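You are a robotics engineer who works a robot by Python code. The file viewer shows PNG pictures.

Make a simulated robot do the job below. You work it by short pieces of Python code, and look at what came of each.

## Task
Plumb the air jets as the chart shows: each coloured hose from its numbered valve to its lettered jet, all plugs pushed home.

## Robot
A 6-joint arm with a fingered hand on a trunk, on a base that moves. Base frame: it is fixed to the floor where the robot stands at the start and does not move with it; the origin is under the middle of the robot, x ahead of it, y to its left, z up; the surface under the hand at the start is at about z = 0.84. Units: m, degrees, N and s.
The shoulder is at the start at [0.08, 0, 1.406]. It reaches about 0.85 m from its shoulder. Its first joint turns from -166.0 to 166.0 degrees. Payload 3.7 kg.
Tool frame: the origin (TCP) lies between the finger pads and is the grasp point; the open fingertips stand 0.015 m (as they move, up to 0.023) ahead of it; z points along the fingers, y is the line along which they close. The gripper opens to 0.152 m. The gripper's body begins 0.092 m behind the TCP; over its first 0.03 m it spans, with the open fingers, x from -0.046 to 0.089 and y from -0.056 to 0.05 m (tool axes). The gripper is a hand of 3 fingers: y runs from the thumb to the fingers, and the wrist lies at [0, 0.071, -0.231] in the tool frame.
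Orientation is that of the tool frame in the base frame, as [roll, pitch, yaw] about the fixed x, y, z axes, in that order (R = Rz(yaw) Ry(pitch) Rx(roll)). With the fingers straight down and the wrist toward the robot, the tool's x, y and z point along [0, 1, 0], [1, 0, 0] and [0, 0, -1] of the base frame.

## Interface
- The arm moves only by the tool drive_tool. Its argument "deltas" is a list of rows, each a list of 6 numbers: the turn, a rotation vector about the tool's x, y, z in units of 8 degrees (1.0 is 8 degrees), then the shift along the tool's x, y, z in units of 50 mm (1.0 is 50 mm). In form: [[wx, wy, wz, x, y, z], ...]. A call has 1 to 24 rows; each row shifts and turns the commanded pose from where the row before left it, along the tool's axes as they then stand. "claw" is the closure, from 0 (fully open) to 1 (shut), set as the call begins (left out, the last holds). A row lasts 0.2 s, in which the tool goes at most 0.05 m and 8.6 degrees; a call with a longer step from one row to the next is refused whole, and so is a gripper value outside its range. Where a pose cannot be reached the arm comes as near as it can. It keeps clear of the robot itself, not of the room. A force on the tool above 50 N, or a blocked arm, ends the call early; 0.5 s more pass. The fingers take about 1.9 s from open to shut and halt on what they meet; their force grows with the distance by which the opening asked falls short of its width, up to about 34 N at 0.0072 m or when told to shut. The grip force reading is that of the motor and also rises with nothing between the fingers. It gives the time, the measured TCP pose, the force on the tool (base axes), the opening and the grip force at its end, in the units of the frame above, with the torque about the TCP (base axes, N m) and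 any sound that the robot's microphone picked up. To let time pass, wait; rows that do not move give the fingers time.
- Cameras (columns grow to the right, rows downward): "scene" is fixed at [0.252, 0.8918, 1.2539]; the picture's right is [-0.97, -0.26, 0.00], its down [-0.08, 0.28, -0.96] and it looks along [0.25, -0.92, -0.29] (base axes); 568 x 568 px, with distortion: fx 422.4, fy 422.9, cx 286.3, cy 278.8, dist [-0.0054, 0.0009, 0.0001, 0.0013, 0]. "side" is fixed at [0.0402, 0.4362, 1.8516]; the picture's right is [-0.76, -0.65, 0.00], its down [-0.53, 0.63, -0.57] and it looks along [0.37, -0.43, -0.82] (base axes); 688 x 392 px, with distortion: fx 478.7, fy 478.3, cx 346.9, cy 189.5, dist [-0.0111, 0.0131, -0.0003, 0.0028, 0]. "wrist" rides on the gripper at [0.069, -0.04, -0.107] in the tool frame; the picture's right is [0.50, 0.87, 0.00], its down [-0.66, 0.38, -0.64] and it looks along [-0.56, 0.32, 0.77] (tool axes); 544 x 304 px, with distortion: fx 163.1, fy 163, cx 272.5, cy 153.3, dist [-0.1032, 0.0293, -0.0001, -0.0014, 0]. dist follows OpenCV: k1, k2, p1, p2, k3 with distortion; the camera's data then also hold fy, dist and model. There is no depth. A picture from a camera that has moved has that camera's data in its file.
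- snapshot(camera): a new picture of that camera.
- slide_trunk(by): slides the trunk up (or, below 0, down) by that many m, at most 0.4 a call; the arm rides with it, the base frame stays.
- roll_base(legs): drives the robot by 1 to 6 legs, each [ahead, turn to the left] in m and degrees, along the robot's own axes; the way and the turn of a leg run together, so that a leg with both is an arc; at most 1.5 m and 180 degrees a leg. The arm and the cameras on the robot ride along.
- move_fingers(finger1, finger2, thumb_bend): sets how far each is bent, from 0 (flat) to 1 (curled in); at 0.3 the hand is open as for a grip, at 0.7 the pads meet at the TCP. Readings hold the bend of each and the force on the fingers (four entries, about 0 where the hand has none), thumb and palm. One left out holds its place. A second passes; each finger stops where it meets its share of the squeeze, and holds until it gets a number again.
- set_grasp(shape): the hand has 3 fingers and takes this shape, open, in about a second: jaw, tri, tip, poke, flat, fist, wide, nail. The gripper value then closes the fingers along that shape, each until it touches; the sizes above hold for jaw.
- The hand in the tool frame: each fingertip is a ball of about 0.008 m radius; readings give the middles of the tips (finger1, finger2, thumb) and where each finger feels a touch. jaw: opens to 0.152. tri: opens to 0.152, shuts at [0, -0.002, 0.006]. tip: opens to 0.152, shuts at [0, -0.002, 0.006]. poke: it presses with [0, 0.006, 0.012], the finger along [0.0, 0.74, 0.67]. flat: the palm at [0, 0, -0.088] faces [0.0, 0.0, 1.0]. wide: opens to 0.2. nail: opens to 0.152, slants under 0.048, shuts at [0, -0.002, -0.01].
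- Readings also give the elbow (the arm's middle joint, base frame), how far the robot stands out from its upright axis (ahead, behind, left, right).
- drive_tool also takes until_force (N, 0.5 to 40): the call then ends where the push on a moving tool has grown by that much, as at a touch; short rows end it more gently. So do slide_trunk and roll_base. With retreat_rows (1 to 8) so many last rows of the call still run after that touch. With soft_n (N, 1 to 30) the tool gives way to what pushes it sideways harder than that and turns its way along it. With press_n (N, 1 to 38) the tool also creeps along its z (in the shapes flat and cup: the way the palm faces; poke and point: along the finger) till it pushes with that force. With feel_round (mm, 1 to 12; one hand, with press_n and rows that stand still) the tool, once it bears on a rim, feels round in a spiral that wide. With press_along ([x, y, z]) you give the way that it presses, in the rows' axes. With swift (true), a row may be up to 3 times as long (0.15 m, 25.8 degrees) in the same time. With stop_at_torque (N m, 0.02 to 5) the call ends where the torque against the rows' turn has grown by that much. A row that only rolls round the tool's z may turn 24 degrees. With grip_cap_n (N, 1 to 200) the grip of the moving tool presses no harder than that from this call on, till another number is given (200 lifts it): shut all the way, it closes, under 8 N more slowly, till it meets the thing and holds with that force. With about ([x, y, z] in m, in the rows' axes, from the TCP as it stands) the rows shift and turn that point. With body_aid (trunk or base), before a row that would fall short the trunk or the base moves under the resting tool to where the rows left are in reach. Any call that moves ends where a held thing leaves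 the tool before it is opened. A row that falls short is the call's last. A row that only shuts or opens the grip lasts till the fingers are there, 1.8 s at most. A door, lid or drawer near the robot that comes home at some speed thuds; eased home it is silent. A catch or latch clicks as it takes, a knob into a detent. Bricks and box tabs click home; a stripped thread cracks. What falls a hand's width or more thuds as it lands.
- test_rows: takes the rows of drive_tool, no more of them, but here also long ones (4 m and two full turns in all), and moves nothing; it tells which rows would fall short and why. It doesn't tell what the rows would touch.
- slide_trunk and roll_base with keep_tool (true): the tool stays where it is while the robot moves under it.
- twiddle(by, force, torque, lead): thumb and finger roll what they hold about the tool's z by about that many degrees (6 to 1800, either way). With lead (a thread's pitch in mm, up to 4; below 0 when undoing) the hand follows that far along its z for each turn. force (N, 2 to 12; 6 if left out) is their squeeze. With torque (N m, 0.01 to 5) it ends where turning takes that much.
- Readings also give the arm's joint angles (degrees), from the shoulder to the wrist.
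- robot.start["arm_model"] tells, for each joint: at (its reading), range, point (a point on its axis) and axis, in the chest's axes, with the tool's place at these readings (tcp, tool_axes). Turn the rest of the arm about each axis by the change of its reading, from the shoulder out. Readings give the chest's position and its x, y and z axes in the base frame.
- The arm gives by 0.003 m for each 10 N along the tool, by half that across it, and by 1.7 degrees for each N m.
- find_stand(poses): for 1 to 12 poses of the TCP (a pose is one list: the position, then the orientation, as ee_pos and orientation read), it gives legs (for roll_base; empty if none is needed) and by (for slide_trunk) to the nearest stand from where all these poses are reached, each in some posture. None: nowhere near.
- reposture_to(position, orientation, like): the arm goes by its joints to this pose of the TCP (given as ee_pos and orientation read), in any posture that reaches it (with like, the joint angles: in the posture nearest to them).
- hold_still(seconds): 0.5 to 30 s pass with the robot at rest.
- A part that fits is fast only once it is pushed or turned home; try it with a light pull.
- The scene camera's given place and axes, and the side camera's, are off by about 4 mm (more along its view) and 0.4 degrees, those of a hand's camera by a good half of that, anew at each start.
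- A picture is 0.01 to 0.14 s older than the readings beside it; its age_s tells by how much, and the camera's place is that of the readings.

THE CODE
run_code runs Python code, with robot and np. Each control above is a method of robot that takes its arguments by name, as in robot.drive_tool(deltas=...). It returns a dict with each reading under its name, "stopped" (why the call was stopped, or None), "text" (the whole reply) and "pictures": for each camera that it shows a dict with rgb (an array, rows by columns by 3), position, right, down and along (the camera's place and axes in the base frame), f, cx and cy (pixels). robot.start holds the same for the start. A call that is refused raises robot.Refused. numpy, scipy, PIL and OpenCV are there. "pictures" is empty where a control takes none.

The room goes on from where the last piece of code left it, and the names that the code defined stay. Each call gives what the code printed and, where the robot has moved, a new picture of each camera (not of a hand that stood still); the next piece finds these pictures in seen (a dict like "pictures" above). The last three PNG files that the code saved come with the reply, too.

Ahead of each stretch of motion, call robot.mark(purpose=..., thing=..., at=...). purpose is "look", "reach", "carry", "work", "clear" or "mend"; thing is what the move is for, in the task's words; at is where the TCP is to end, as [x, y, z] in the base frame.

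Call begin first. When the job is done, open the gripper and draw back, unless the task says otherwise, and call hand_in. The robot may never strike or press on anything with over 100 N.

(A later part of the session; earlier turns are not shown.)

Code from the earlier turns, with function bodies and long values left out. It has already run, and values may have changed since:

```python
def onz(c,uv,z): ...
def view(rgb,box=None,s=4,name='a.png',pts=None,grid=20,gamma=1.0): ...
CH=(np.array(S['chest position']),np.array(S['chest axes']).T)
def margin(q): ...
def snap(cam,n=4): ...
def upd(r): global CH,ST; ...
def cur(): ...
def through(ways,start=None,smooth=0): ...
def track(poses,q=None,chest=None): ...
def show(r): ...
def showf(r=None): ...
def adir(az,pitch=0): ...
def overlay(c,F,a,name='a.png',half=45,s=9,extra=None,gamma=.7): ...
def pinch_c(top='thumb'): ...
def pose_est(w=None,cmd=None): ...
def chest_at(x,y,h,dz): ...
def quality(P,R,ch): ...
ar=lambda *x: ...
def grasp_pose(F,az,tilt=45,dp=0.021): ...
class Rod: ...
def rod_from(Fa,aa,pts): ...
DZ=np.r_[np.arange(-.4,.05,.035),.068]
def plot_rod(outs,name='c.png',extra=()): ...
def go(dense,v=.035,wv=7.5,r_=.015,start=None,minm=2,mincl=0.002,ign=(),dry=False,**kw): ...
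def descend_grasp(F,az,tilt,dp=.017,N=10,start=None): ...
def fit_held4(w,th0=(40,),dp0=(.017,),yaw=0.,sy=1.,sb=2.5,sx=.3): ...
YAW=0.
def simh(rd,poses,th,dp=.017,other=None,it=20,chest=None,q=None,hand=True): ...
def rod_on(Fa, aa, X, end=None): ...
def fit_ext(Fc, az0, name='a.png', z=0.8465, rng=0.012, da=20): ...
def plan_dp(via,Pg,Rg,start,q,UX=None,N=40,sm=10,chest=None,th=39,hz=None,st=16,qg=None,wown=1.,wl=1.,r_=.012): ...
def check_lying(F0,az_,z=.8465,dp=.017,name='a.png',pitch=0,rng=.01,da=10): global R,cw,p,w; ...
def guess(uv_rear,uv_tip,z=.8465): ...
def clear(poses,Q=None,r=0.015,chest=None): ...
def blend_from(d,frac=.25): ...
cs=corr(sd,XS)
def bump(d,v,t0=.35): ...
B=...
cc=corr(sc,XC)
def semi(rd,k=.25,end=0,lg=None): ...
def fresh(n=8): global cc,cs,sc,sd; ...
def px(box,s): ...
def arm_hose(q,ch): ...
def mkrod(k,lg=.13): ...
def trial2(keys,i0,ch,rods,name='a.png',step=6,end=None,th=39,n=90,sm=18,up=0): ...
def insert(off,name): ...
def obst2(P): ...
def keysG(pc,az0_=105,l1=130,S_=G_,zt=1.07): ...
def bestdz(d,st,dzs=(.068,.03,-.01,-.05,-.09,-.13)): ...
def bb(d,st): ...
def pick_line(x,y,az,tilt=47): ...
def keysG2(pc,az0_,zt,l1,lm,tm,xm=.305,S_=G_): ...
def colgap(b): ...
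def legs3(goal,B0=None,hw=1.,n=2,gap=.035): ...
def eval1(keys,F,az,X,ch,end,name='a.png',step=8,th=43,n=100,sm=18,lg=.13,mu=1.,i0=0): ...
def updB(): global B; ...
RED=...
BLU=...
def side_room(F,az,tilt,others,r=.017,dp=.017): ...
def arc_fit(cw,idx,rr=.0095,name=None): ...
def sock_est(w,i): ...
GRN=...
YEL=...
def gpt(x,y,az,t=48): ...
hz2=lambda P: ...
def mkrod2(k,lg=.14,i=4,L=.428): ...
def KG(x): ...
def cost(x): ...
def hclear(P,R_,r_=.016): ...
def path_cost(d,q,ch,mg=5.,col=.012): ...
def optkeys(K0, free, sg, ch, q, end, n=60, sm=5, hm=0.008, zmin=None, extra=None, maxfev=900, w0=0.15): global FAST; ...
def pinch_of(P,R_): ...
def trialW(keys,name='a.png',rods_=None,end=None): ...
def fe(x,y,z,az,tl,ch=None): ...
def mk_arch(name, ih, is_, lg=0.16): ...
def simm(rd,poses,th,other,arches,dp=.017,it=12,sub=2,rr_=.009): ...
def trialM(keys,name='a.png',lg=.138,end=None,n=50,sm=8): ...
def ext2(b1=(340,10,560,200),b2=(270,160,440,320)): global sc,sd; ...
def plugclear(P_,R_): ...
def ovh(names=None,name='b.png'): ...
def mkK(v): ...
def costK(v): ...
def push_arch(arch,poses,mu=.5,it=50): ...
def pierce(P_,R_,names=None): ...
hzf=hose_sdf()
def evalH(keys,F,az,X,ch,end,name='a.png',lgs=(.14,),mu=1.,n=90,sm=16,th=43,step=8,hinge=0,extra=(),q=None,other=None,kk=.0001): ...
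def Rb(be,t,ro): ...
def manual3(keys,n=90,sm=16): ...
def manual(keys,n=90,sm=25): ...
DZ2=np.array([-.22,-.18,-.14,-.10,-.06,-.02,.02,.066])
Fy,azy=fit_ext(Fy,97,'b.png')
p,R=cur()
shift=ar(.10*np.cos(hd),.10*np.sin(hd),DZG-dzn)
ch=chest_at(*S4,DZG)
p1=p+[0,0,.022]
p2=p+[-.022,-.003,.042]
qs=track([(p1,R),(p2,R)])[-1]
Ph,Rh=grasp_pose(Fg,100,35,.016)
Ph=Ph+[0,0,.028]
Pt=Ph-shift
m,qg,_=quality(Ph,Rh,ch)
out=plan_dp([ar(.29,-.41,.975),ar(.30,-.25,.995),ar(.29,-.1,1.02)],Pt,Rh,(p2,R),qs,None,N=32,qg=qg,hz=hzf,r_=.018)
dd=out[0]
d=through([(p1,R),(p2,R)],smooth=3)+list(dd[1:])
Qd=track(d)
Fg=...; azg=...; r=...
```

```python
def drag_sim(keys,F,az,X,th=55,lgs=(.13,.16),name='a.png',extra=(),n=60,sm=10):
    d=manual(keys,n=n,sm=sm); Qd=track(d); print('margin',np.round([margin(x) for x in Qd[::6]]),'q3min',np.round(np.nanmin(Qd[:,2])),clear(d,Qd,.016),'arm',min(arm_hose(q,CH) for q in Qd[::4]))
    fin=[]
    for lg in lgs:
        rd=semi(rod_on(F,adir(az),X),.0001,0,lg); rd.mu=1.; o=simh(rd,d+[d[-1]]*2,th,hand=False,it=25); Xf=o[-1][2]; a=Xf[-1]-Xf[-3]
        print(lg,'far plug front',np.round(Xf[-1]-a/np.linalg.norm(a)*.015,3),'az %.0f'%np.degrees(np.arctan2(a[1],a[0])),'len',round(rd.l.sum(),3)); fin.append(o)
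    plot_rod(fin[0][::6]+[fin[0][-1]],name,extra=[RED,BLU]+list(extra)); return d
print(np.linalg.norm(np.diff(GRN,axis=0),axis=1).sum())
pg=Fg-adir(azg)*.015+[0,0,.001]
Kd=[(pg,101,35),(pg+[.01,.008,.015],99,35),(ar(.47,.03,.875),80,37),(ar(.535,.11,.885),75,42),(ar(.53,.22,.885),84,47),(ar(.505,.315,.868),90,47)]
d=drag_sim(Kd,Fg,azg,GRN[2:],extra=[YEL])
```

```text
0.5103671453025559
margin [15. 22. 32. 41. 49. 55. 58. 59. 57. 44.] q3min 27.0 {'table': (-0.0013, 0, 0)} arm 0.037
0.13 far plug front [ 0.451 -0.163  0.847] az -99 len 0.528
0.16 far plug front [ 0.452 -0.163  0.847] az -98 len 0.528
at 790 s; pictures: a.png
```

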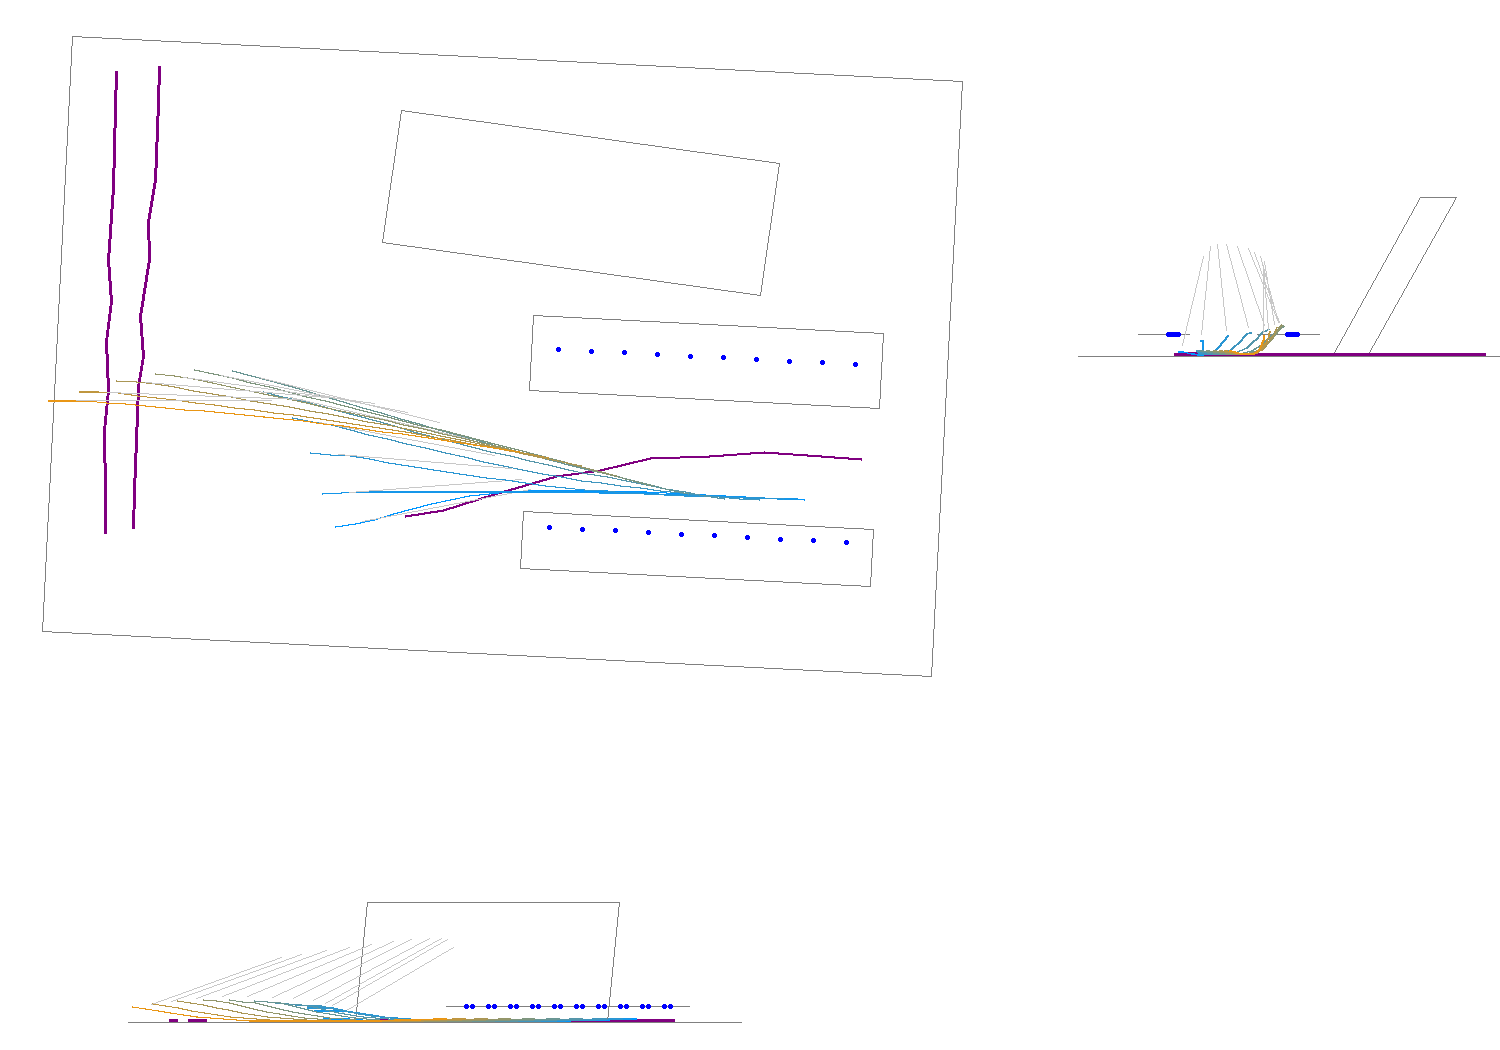

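```python
for via in ([(.47,.02),(.52,.08),(.47,.20),(.43,.305)],[(.46,.03),(.49,.10),(.46,.20),(.43,.305)],[(.49,.02),(.56,.08),(.50,.19),(.42,.30)],[(.44,.04),(.46,.11),(.455,.21),(.445,.305)]):
    Kd=[(pg,101,35),(pg+[.01,.008,.015],99,35)]+[(ar(*v_,z_),a_,t_) for v_,z_,a_,t_ in zip(via,(.875,.885,.885,.868),(85,82,88,92),(37,40,42,42))]
    d=drag_sim(Kd,Fg,azg,GRN[2:],extra=[YEL],lgs=(.145,))
```

```text
margin [15. 21. 28. 35. 41. 46. 50. 54. 59. 63.] q3min 64.0 {'table': (-0.0013, 0, 0)} arm 0.037
0.145 far plug front [ 0.436 -0.176  0.847] az -91 len 0.528
margin [15. 21. 29. 37. 43. 49. 52. 56. 59. 63.] q3min 64.0 {'table': (-0.0013, 0, 0)} arm 0.037
0.145 far plug front [ 0.428 -0.176  0.847] az -92 len 0.528
margin [15. 21. 27. 34. 40. 45. 48. 52. 57. 62.] q3min 67.0 {'table': (-0.0013, 0, 0)} arm 0.037
0.145 far plug front [ 0.449 -0.18   0.847] az -89 len 0.528
margin [15. 22. 31. 39. 46. 51. 54. 57. 60. 63.] q3min 59.0 {'table': (-0.0013, 0, 0)} arm 0.037
0.145 far plug front [ 0.421 -0.175  0.847] az -94 len 0.528
at 790 s; pictures: a.png
```

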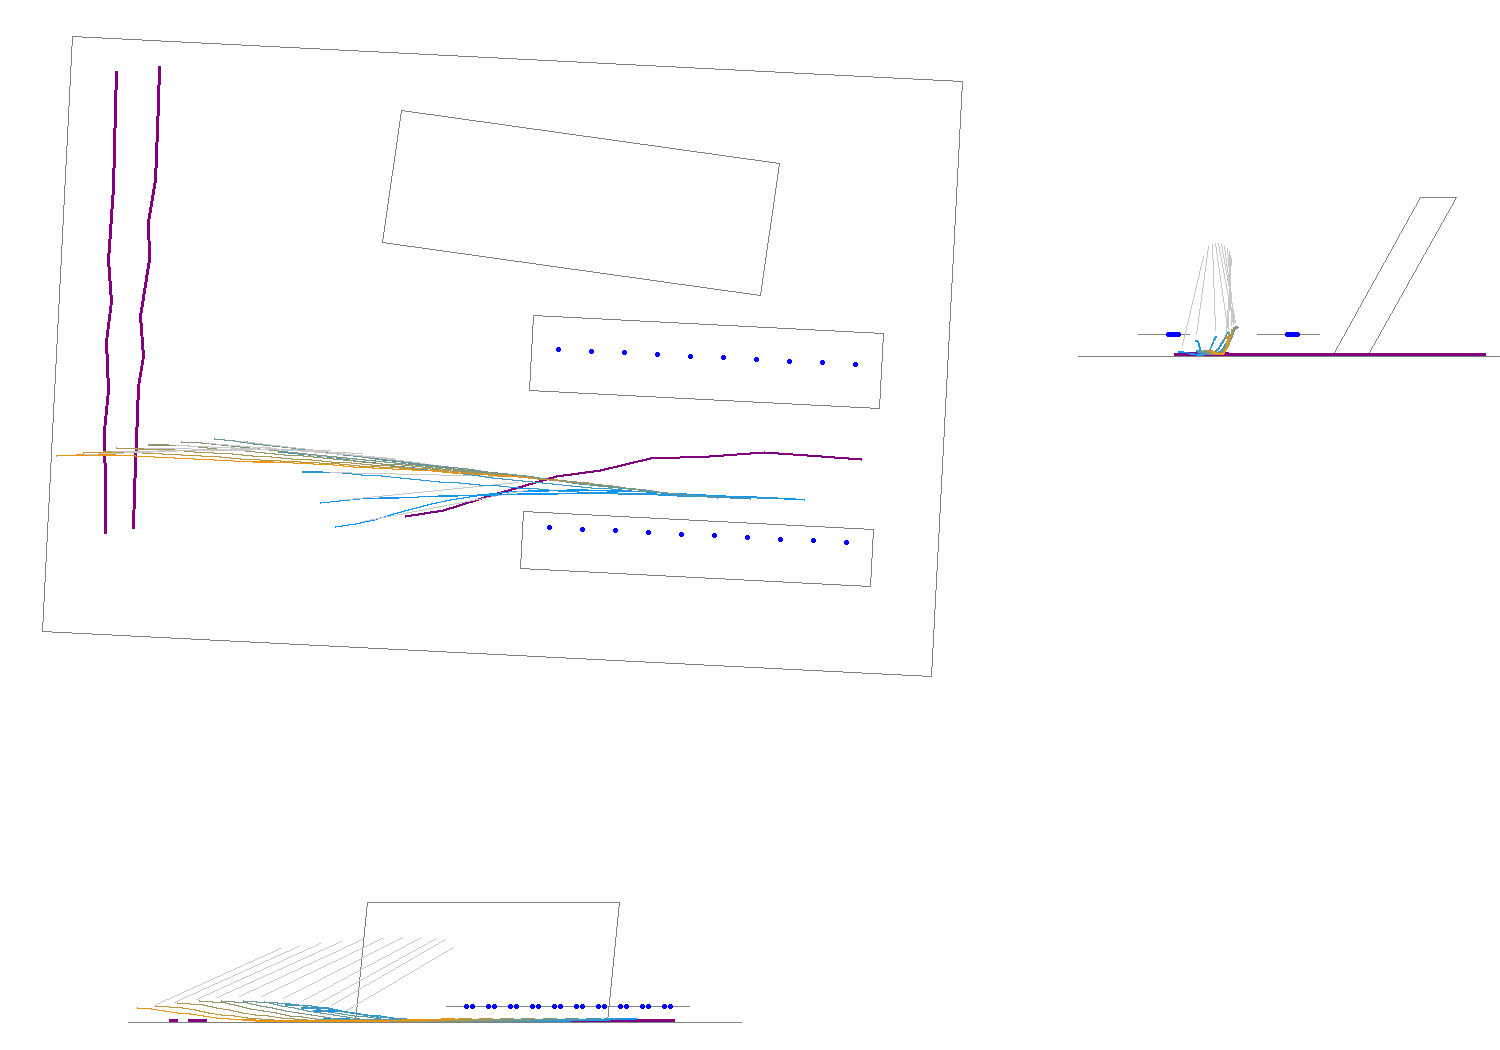

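```python
def grasp_drag(F,az,azh,tilt,dp=.015,N=9):
    global p,R
    Fh_=F-adir(az)*dp+adir(azh)*dp
    r=descend_grasp(Fh_,azh,tilt,dp=dp,N=N,start=(p,R))
    if r is None: return None
    F2,az2=check_lying(F,az,name='b.png',rng=.002,da=3); pc_=p+R@pinch_c(); dp_=(F2-pc_)@adir(az2); side=(pc_-F2)@np.cross([0,0,1],adir(az2))
    if not(.009<dp_<.0205) or abs(side)>.0035: print('NOT PINCHED'); return None
    r=upd(robot.move_fingers(finger1=1,finger2=1)); showf(); return r
r=grasp_drag(Fg,azg,101,35)
```

```text
rows 4 margin 13.3 step 2.2 q3min 103 {'table': (0.002, 3, 0)} qend [   5.   -2.  103.   77. -100.   99.]
t 791.4 stop None pos [0.3717, -0.0023, 0.861] rpy [-145.1, -0.1, 11.2] F [0.2, 0.4, 1.4] w 0.0376 ff 1.0 q [4.6, -1.8, 0.0, 103.5, 76.5, -100.3, 99.3] chest [0.0399, -0.2173, 1.3334]
t 792.6 stop None pos [0.3719, -0.0025, 0.8605] rpy [-144.9, -0.1, 11.0] F [0.1, -0.4, 8.2] w 0.0374 ff 3.6 q [4.7, -1.6, 0.0, 103.0, 76.7, -100.3, 99.1] chest [0.0395, -0.2177, 1.3334]
bend [0.65, 0.65, 1.0] forces [3.6, 4.1, 0.0, 0.0, 0.0, 0.0] tips [[0.0164, 0.0094, 0.005], [-0.0162, 0.0089, 0.0062], [0.0002, 0.0296, -0.039]] {'touch': [[0.0126, 0.0128, 0.0154], [-0.0119, 0.0123, 0.0145], None]}
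plug [0.3679 0.0104 0.8465] az 103.3 score 0.52 | hand az 101.1; tips behind front 17.7, side -0.2, above axis 4.0 mm
bend [0.67, 0.67, 1.0] forces [10.4, 10.9, 0.0, 0.1, 0.0, 0.0] tips [[0.0122, 0.0071, 0.0035], [-0.0122, 0.0075, 0.0046], [0.0002, 0.0296, -0.039]] {'touch': [[0.0079, 0.0082, 0.0072], [-0.007, 0.008, 0.008], None]}
at 794 s; pictures: scene, wrist, side, b.png
```

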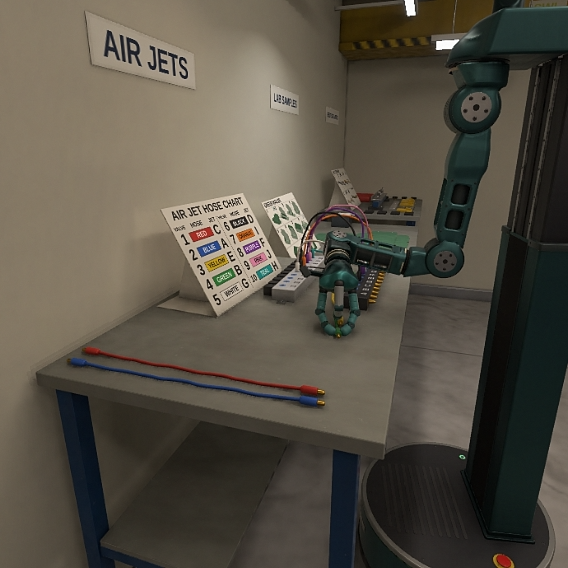

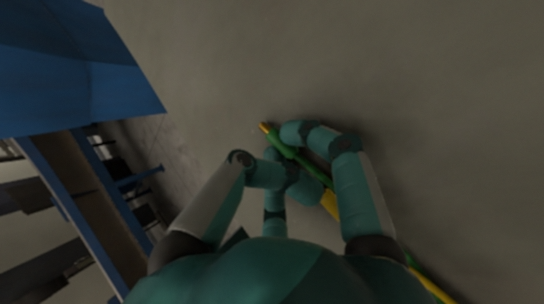

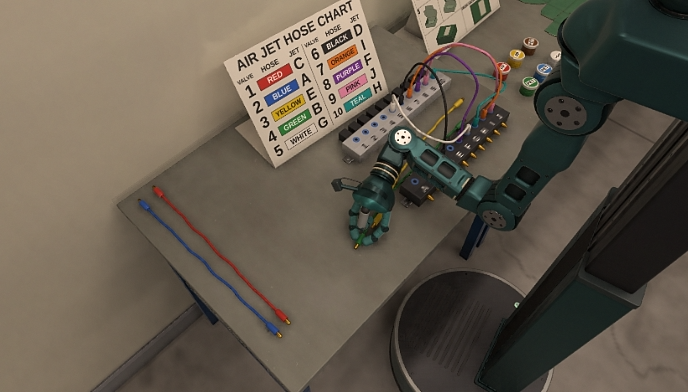

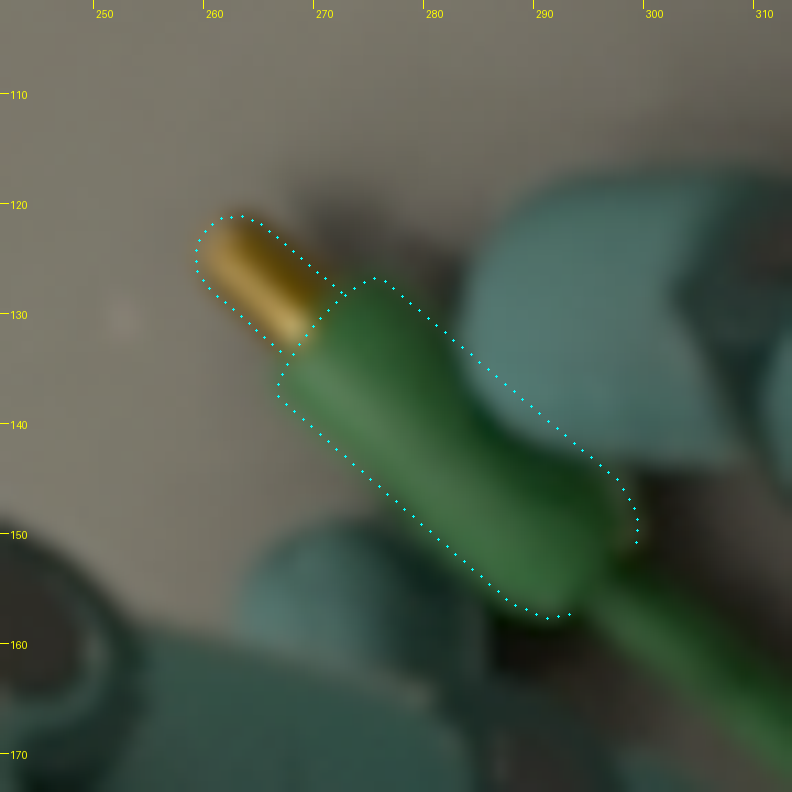

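```python
p,R=cur(); pg=pinch_of(p,R)
Kd=[(pg,101,35),(pg+[.008,.006,.016],99,35),(ar(.485,.02,.873),85,37),(ar(.555,.08,.882),82,40),(ar(.50,.19,.885),88,42),(ar(.435,.295,.872),94,40)]
d=blend_from(manual(Kd,n=60,sm=10),.1)
robot.mark(purpose='carry',thing='green hose, drawn out from under the plugged hoses',at=[float(v) for v in d[-1][0]])
r=go(d,v=.028,wv=6,ign=('table',)); showf()
fresh(4); view(cs['rgb'],(230,130,450,330),s=5,name='a.png')
```

```text
rows 18 margin 16.9 step 5.1 q3min 64 {'table': (0.0066, 0, 4)} qend [-34.  27.  64.  77. -53.  99.]
t 797.6 stop None pos [0.4361, 0.2933, 0.8831] rpy [-139.8, 0.3, 4.0] F [0.1, -0.3, 0.1] w 0.0369 ff 6.6 q [-34.0, 26.3, 0.0, 65.1, 76.6, -53.1, 99.5] chest [0.0402, -0.217, 1.3334]
bend [0.67, 0.67, 1.0] forces [7.3, 6.7, 0.0, 0.1, 0.0, 0.0] tips [[0.0122, 0.0071, 0.0035], [-0.0122, 0.0075, 0.0046], [0.0002, 0.0296, -0.039]] {'touch': [[0.0066, 0.0083, 0.0061], [-0.0077, 0.0078, 0.0067], None]}
at 798 s; pictures: scene, wrist, side, a.png
```

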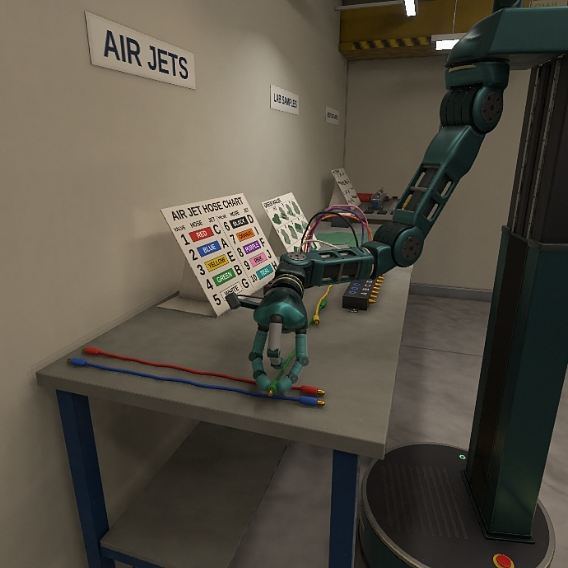

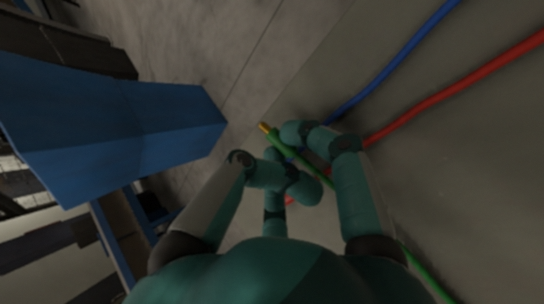

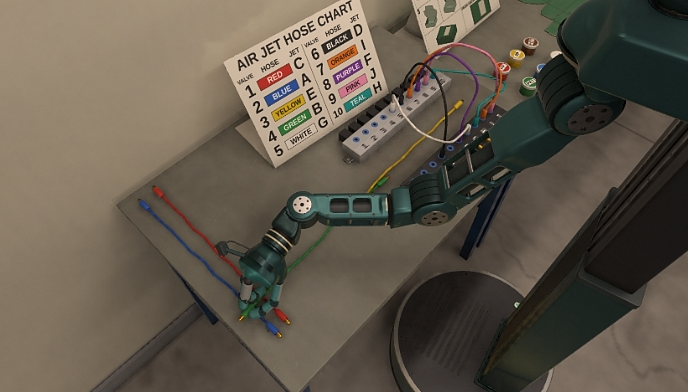

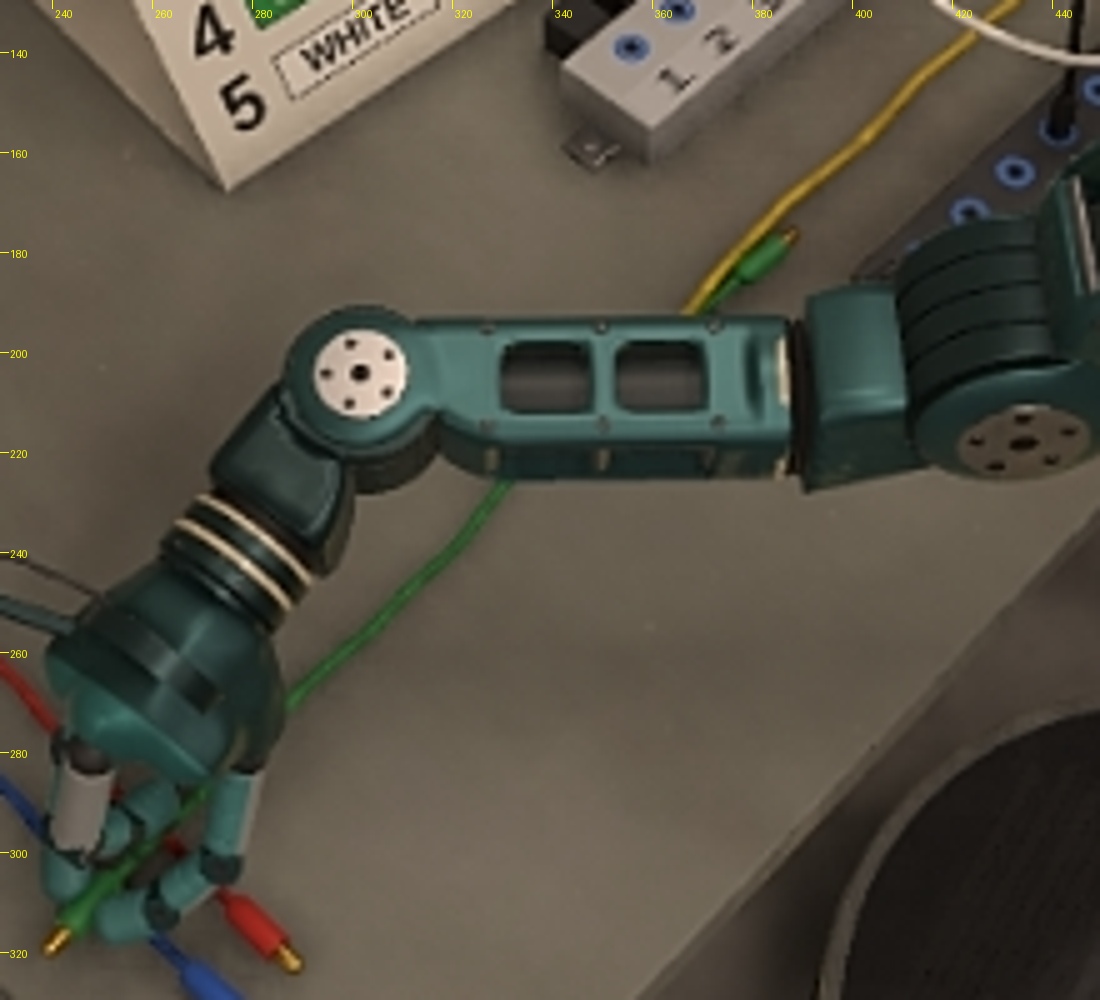

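```python
fresh(8); view(cc['rgb'],(285,275,365,355),s=13,name='a.png',grid=10,gamma=.8); view(cs['rgb'],(320,160,410,235),s=12,name='b.png',grid=10,gamma=.8)
w=snap('wrist',6); view(w['rgb'],(380,200,544,304),s=7,name='c.png',gamma=.7)
```

```text
at 798 s; pictures: a.png, b.png, c.png
```

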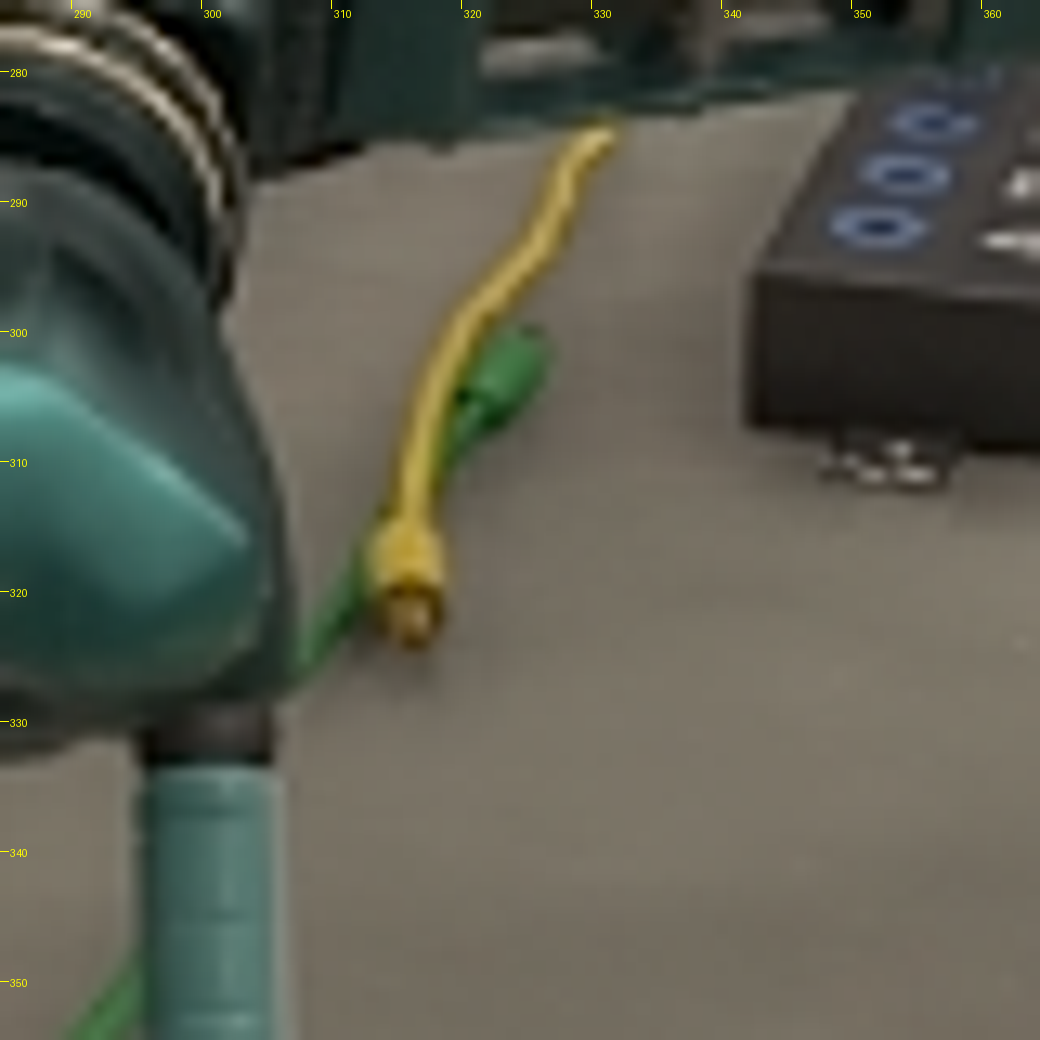

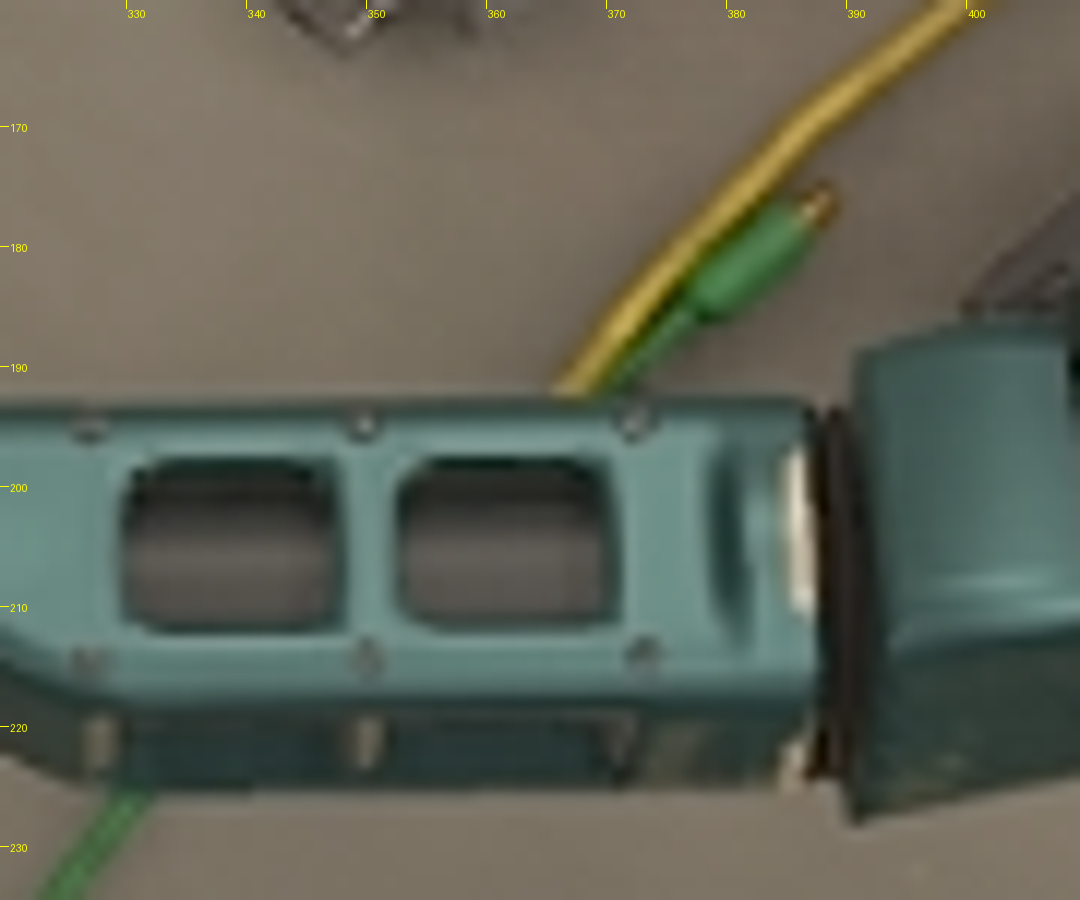

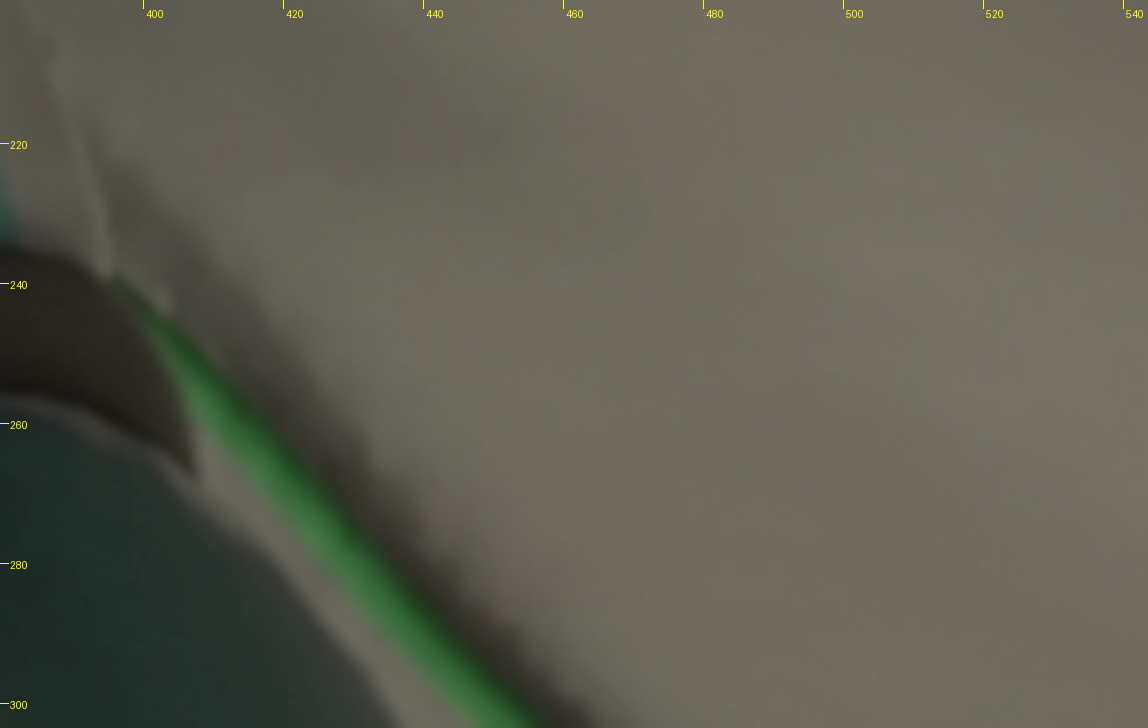

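```python
fa=px((285,275),13)
print('yellow pin tip',onz(cc,fa(412,620),.8465),'rear',onz(cc,fa(408,540),.8465),'green hose',[np.round(onz(cc,fa(*u),.843),3) for u in ((310,665),(360,585),(455,440))],'green plug',onz(cc,fa(505,375),.8465))
Fg2,azg2=fit_ext(guess(px((320,160),12)(700,300),px((320,160),12)(828,195))[0],-90,'a.png')
def bestm(P_,R_,st_): 
    m=[quality(P_,R_,chest_at(*st_,dz))[0] for dz in DZ2]; return int(max(m))
for st_ in ((.115,-.052,22),(.11,-.02,20),(.08,.02,25),(.05,.06,25)):
    print(st_,round(colgap(np.array(st_)),3))
    for (x,y) in ((.40,-.03),(.43,-.02),(.46,-.02),(.50,-.02)):
        print('   ',(x,y),[(az,bestm(*gpt(x,y,az),st_)) for az in (-90,-80,-70,-60,-50)])
```

```text
yellow pin tip [ 0.4297 -0.0414  0.8465] rear [ 0.4381 -0.0793  0.8465] green hose [array([ 0.445, -0.024,  0.843]), array([ 0.444, -0.063,  0.843]), array([ 0.441, -0.142,  0.843])] green plug [ 0.4362 -0.1725  0.8465]
[ 0.4476 -0.1734  0.8465] -85.5 0.76
(0.115, -0.052, 22) 0.09
    (0.4, -0.03) [(-90, -99), (-80, -99), (-70, -99), (-60, -99), (-50, 0)]
    (0.43, -0.02) [(-90, -99), (-80, -99), (-70, -99), (-60, 2), (-50, 6)]
    (0.46, -0.02) [(-90, -99), (-80, -99), (-70, 3), (-60, 6), (-50, 11)]
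    (0.5, -0.02) [(-90, -99), (-80, -99), (-70, 3), (-60, 12), (-50, 18)]
(0.11, -0.02, 20) 0.064
    (0.4, -0.03) [(-90, -99), (-80, -99), (-70, -99), (-60, 1), (-50, 4)]
    (0.43, -0.02) [(-90, -99), (-80, -99), (-70, 1), (-60, 5), (-50, 10)]
    (0.46, -0.02) [(-90, -99), (-80, 3), (-70, 6), (-60, 10), (-50, 16)]
    (0.5, -0.02) [(-90, -99), (-80, 2), (-70, 11), (-60, 16), (-50, 23)]
(0.08, 0.02, 25) 0.047
    (0.4, -0.03) [(-90, 1), (-80, 5), (-70, 9), (-60, 15), (-50, 15)]
    (0.43, -0.02) [(-90, 2), (-80, 7), (-70, 12), (-60, 18), (-50, 25)]
    (0.46, -0.02) [(-90, 1), (-80, 10), (-70, 15), (-60, 22), (-50, 30)]
    (0.5, -0.02) [(-90, 4), (-80, 10), (-70, 17), (-60, 26), (-50, 35)]
(0.05, 0.06, 25) 0.036
    (0.4, -0.03) [(-90, 9), (-80, 14), (-70, 20), (-60, 28), (-50, 14)]
    (0.43, -0.02) [(-90, 6), (-80, 15), (-70, 21), (-60, 29), (-50, 28)]
    (0.46, -0.02) [(-90, 8), (-80, 15), (-70, 23), (-60, 32), (-50, 35)]
    (0.5, -0.02) [(-90, 9), (-80, 17), (-70, 25), (-60, 35), (-50, 35)]
at 798 s; pictures: a.png
```

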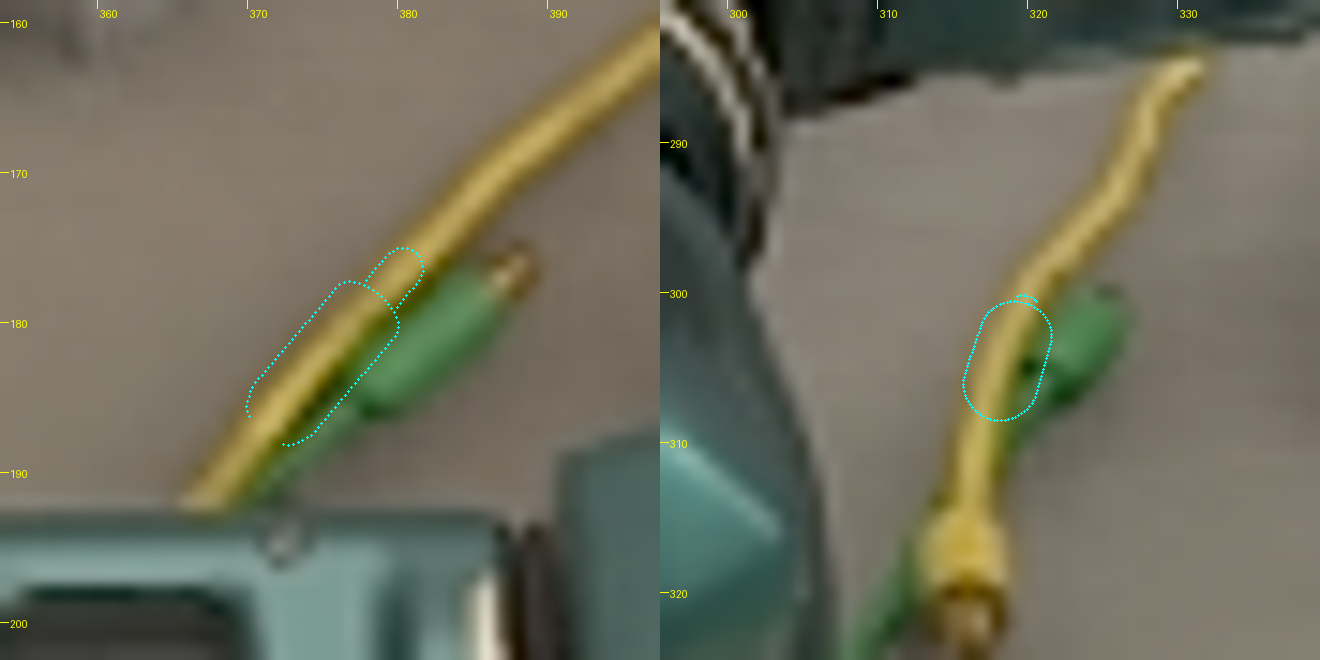

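```python
p,R=pose_est(); pg=pinch_of(p,R)
w=snap('wrist',6); Ft,at,xf,s_,c=fit_held4(w,th0=(50,57),dp0=(.016,),yaw=YAW); print(np.round(xf,1),round(s_,2)); overlay(c,Ft,at,'b.png',half=36,s=10,gamma=.55)
Fh=p+R@Ft; ah=R@at
Xg=np.array([[.452,.2,.85],[.458,.1,.843],[.445,-.024,.843],[.444,-.063,.843],[.441,-.142,.843],[.437,-.16,.8465],[.43,-.202,.8465]])
def simO(keys,lgs=(.13,.16),name='a.png',n=90,sm=12,ch=None,mu=.8):
    d=blend_from(manual(keys,n=n,sm=sm),.08); Qd=track(d,chest=ch); print('margin',np.round([margin(x) for x in Qd[::6]]),'q3min',np.round(np.nanmin(Qd[:,2])),clear(d,Qd,.016,ch))
    fin=[]
    for lg in lgs:
        rd=Rod(rod_from(Fh,ah,Xg),lg,.15,mu,.428); semi(rd,.0001,0); o=simh(rd,[d[0]]*2+d+[d[-1]]*2,xf[0],it=30,chest=ch); Xf=o[-1][2]; a=Xf[-1]-Xf[-3]
        print(lg,'far plug front',np.round(Xf[-1]-a/np.linalg.norm(a)*.015,3),'az %.0f'%np.degrees(np.arctan2(a[1],a[0])),'hand',round(min(x[5] for x in o),3),'tail',[tuple(np.round(x[2][-1],2).tolist()) for x in o[::10]]); fin.append(o)
    plot_rod(fin[0][::7]+[fin[0][-1]],name,extra=[RED,BLU,fin[-1][-1][2]]); return d
Ko=[(pg,94,40),(ar(.45,.33,.98),88,48),(ar(.52,.31,1.18),70,62),(ar(.66,.17,1.30),55,72),(ar(.72,.07,1.33),50,74),(ar(.62,.13,1.27),62,68),(ar(.47,.21,1.10),90,55),(ar(.33,.28,.93),112,42),(ar(.30,.295,.87),115,38)]
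d=simO(Ko)
```

```text
[56.6 16.9 -3.7 -0.5 -0.1] 0.52
margin [62. 59. 45. 30. 21. 18. 18. 20. 20. 20. 26. 34. 43. 46. 45.] q3min 65.0 {'table': (0.0212, 89, 0)}
0.13 far plug front [0.622 0.107 0.847] az -34 hand -0.002 tail [(0.44, -0.19, 0.85), (0.44, -0.12, 0.85), (0.44, -0.04, 0.84), (0.46, 0.02, 0.84), (0.54, 0.09, 0.84), (0.63, 0.1, 0.84), (0.63, 0.1, 0.84), (0.63, 0.1, 0.85), (0.63, 0.1, 0.85), (0.63, 0.1, 0.85)]
0.16 far plug front [0.652 0.067 0.847] az -61 hand -0.0 tail [(0.44, -0.19, 0.85), (0.44, -0.13, 0.85), (0.44, -0.05, 0.84), (0.46, 0.0, 0.84), (0.54, 0.08, 0.84), (0.63, 0.1, 0.84), (0.63, 0.1, 0.84), (0.63, 0.1, 0.85), (0.63, 0.1, 0.85), (0.63, 0.1, 0.85)]
at 798 s; pictures: b.png, a.png
```

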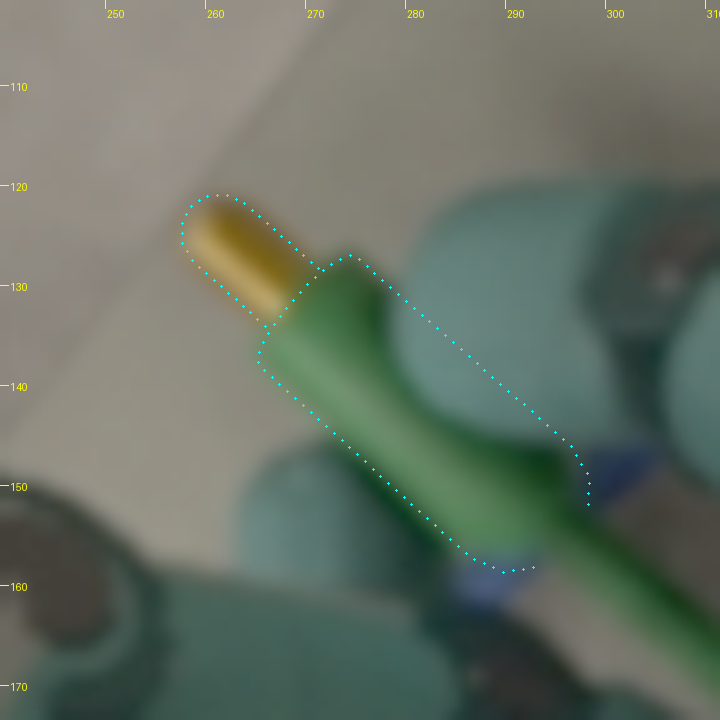

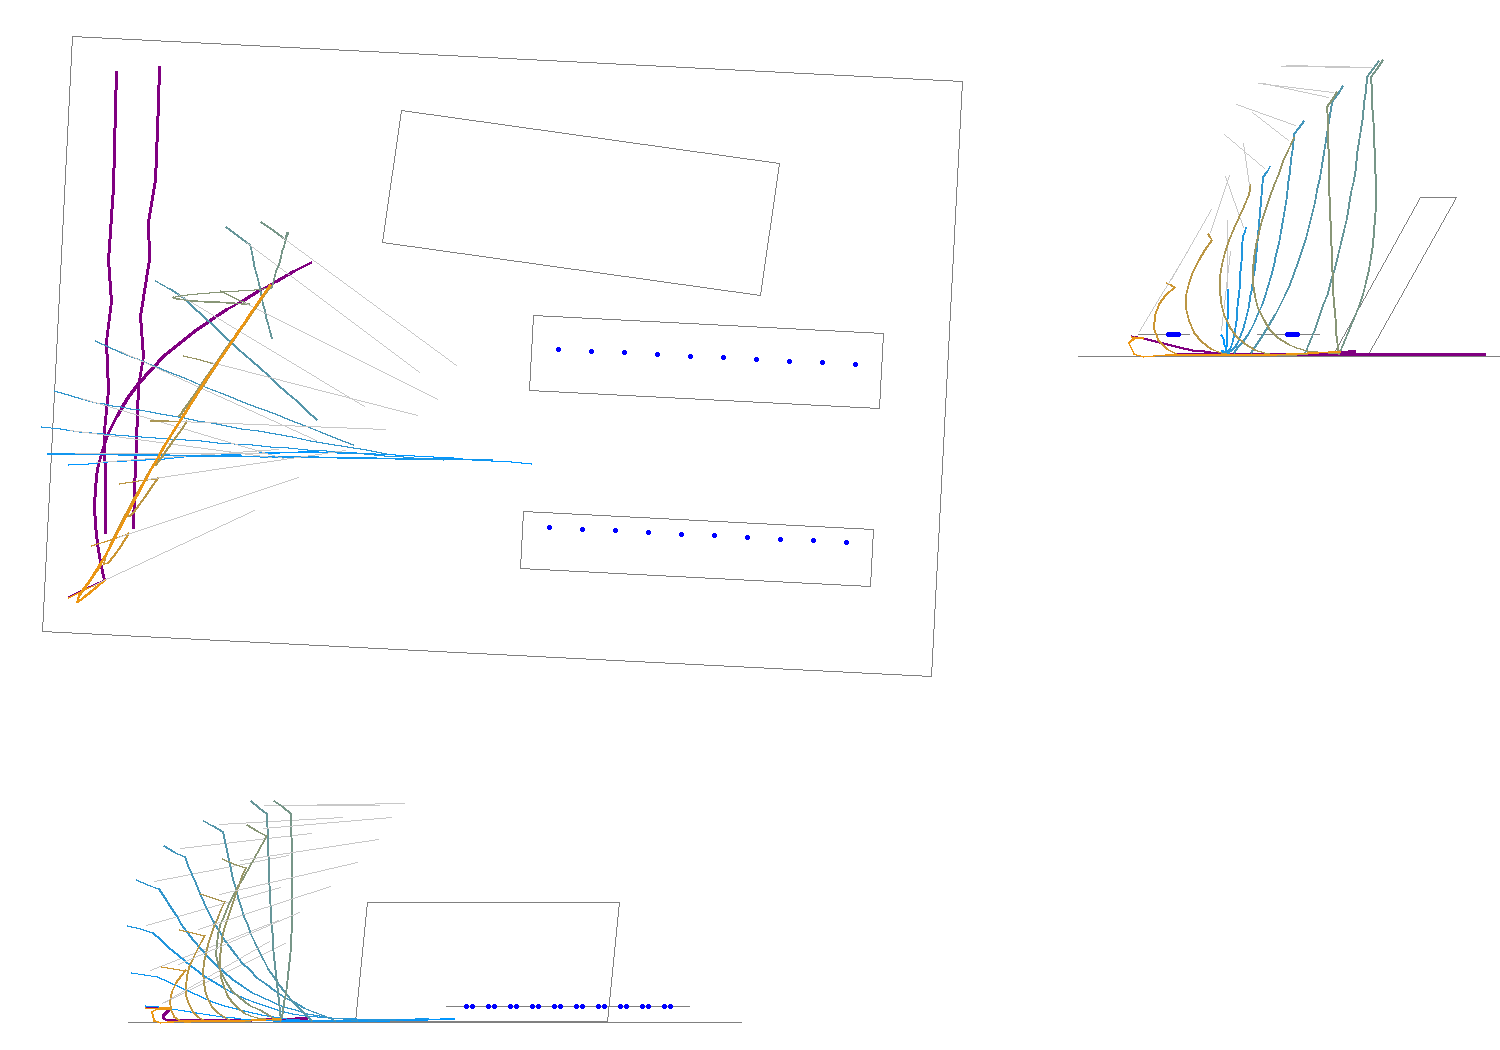

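```python
def bestmz(P_,R_,st_):
    m=np.array([quality(P_,R_,chest_at(*st_,dz))[0] for dz in DZ]); ok=DZ[m>4]
    return '%3d[%s]'%(m.max(),'%+.2f,%+.2f'%(ok.min(),ok.max()) if len(ok) else '')
for (x,y) in ((.55,-.08),(.60,-.05),(.60,.02),(.65,.06),(.70,.08)):
    print((x,y),[(az,bestmz(*gpt(x,y,az),B)) for az in (-65,-55,-45,-35,-25,-10)])
```

```text
(0.55, -0.08) [(-65, '  5[-0.22,-0.08]'), (-55, ' 14[-0.19,-0.05]'), (-45, ' 23[-0.15,-0.01]'), (-35, ' 32[-0.15,+0.02]'), (-25, ' 35[-0.15,+0.07]'), (-10, ' 35[-0.15,+0.07]')]
(0.6, -0.05) [(-65, '  5[-0.26,-0.19]'), (-55, ' 15[-0.22,-0.12]'), (-45, ' 24[-0.19,-0.05]'), (-35, ' 34[-0.15,-0.01]'), (-25, ' 35[-0.15,+0.02]'), (-10, ' 35[-0.15,+0.07]')]
(0.6, 0.02) [(-65, '  1[]'), (-55, '  9[-0.29,-0.19]'), (-45, ' 18[-0.22,-0.12]'), (-35, ' 28[-0.19,-0.08]'), (-25, ' 35[-0.19,-0.01]'), (-10, ' 35[-0.15,+0.02]')]
(0.65, 0.06) [(-65, '-99[]'), (-55, '-99[]'), (-45, ' 18[-0.33,-0.26]'), (-35, ' 25[-0.26,-0.15]'), (-25, ' 32[-0.22,-0.08]'), (-10, ' 35[-0.19,-0.05]')]
(0.7, 0.08) [(-65, '-99[]'), (-55, '-99[]'), (-45, '-99[]'), (-35, ' 19[-0.33,-0.26]'), (-25, ' 25[-0.26,-0.19]'), (-10, ' 30[-0.22,-0.08]')]
at 798 s; pictures: none, as the robot has not moved
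```

```python
Ko=[(pg,94,40),(ar(.445,.335,.97),90,48),(ar(.46,.31,1.15),82,60),(ar(.52,.18,1.31),68,72),(ar(.60,.02,1.365),55,76),(ar(.64,-.04,1.36),52,76),(ar(.585,-.005,1.325),58,74),(ar(.47,.085,1.23),75,66),(ar(.365,.19,1.08),95,52),(ar(.305,.28,.94),108,42),(ar(.305,.315,.868),108,36)]
d=simO(Ko,n=110,sm=10,lgs=(.13,.145,.16))
```

```text
margin [62. 63. 50. 37. 25. 16.  7.  3.  1.  5.  7.  7. 10. 12. 16. 23. 34. 49. 56.] q3min 65.0 {'table': (0.0192, 109, 0)}
0.13 far plug front [ 0.599 -0.023  0.847] az -36 hand 0.015 tail [(0.44, -0.19, 0.85), (0.44, -0.12, 0.85), (0.44, -0.06, 0.84), (0.44, -0.02, 0.84), (0.47, 0.06, 0.84), (0.58, 0.05, 0.87), (0.61, -0.03, 0.86), (0.59, -0.02, 0.84), (0.59, -0.02, 0.84), (0.59, -0.02, 0.85), (0.59, -0.02, 0.85), (0.61, -0.03, 0.85)]
0.145 far plug front [ 0.602 -0.026  0.847] az -34 hand 0.014 tail [(0.44, -0.19, 0.85), (0.44, -0.12, 0.85), (0.44, -0.07, 0.84), (0.44, -0.03, 0.84), (0.47, 0.06, 0.84), (0.58, 0.05, 0.87), (0.61, -0.03, 0.86), (0.59, -0.02, 0.84), (0.59, -0.02, 0.84), (0.59, -0.02, 0.85), (0.59, -0.02, 0.85), (0.61, -0.03, 0.85)]
0.16 far plug front [ 0.605 -0.031  0.847] az -35 hand 0.014 tail [(0.44, -0.19, 0.85), (0.44, -0.13, 0.85), (0.44, -0.07, 0.84), (0.44, -0.03, 0.84), (0.47, 0.06, 0.84), (0.58, 0.05, 0.87), (0.61, -0.03, 0.86), (0.59, -0.02, 0.84), (0.59, -0.02, 0.84), (0.59, -0.02, 0.85), (0.59, -0.02, 0.85), (0.62, -0.04, 0.85)]
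at 798 s; pictures: a.png
```

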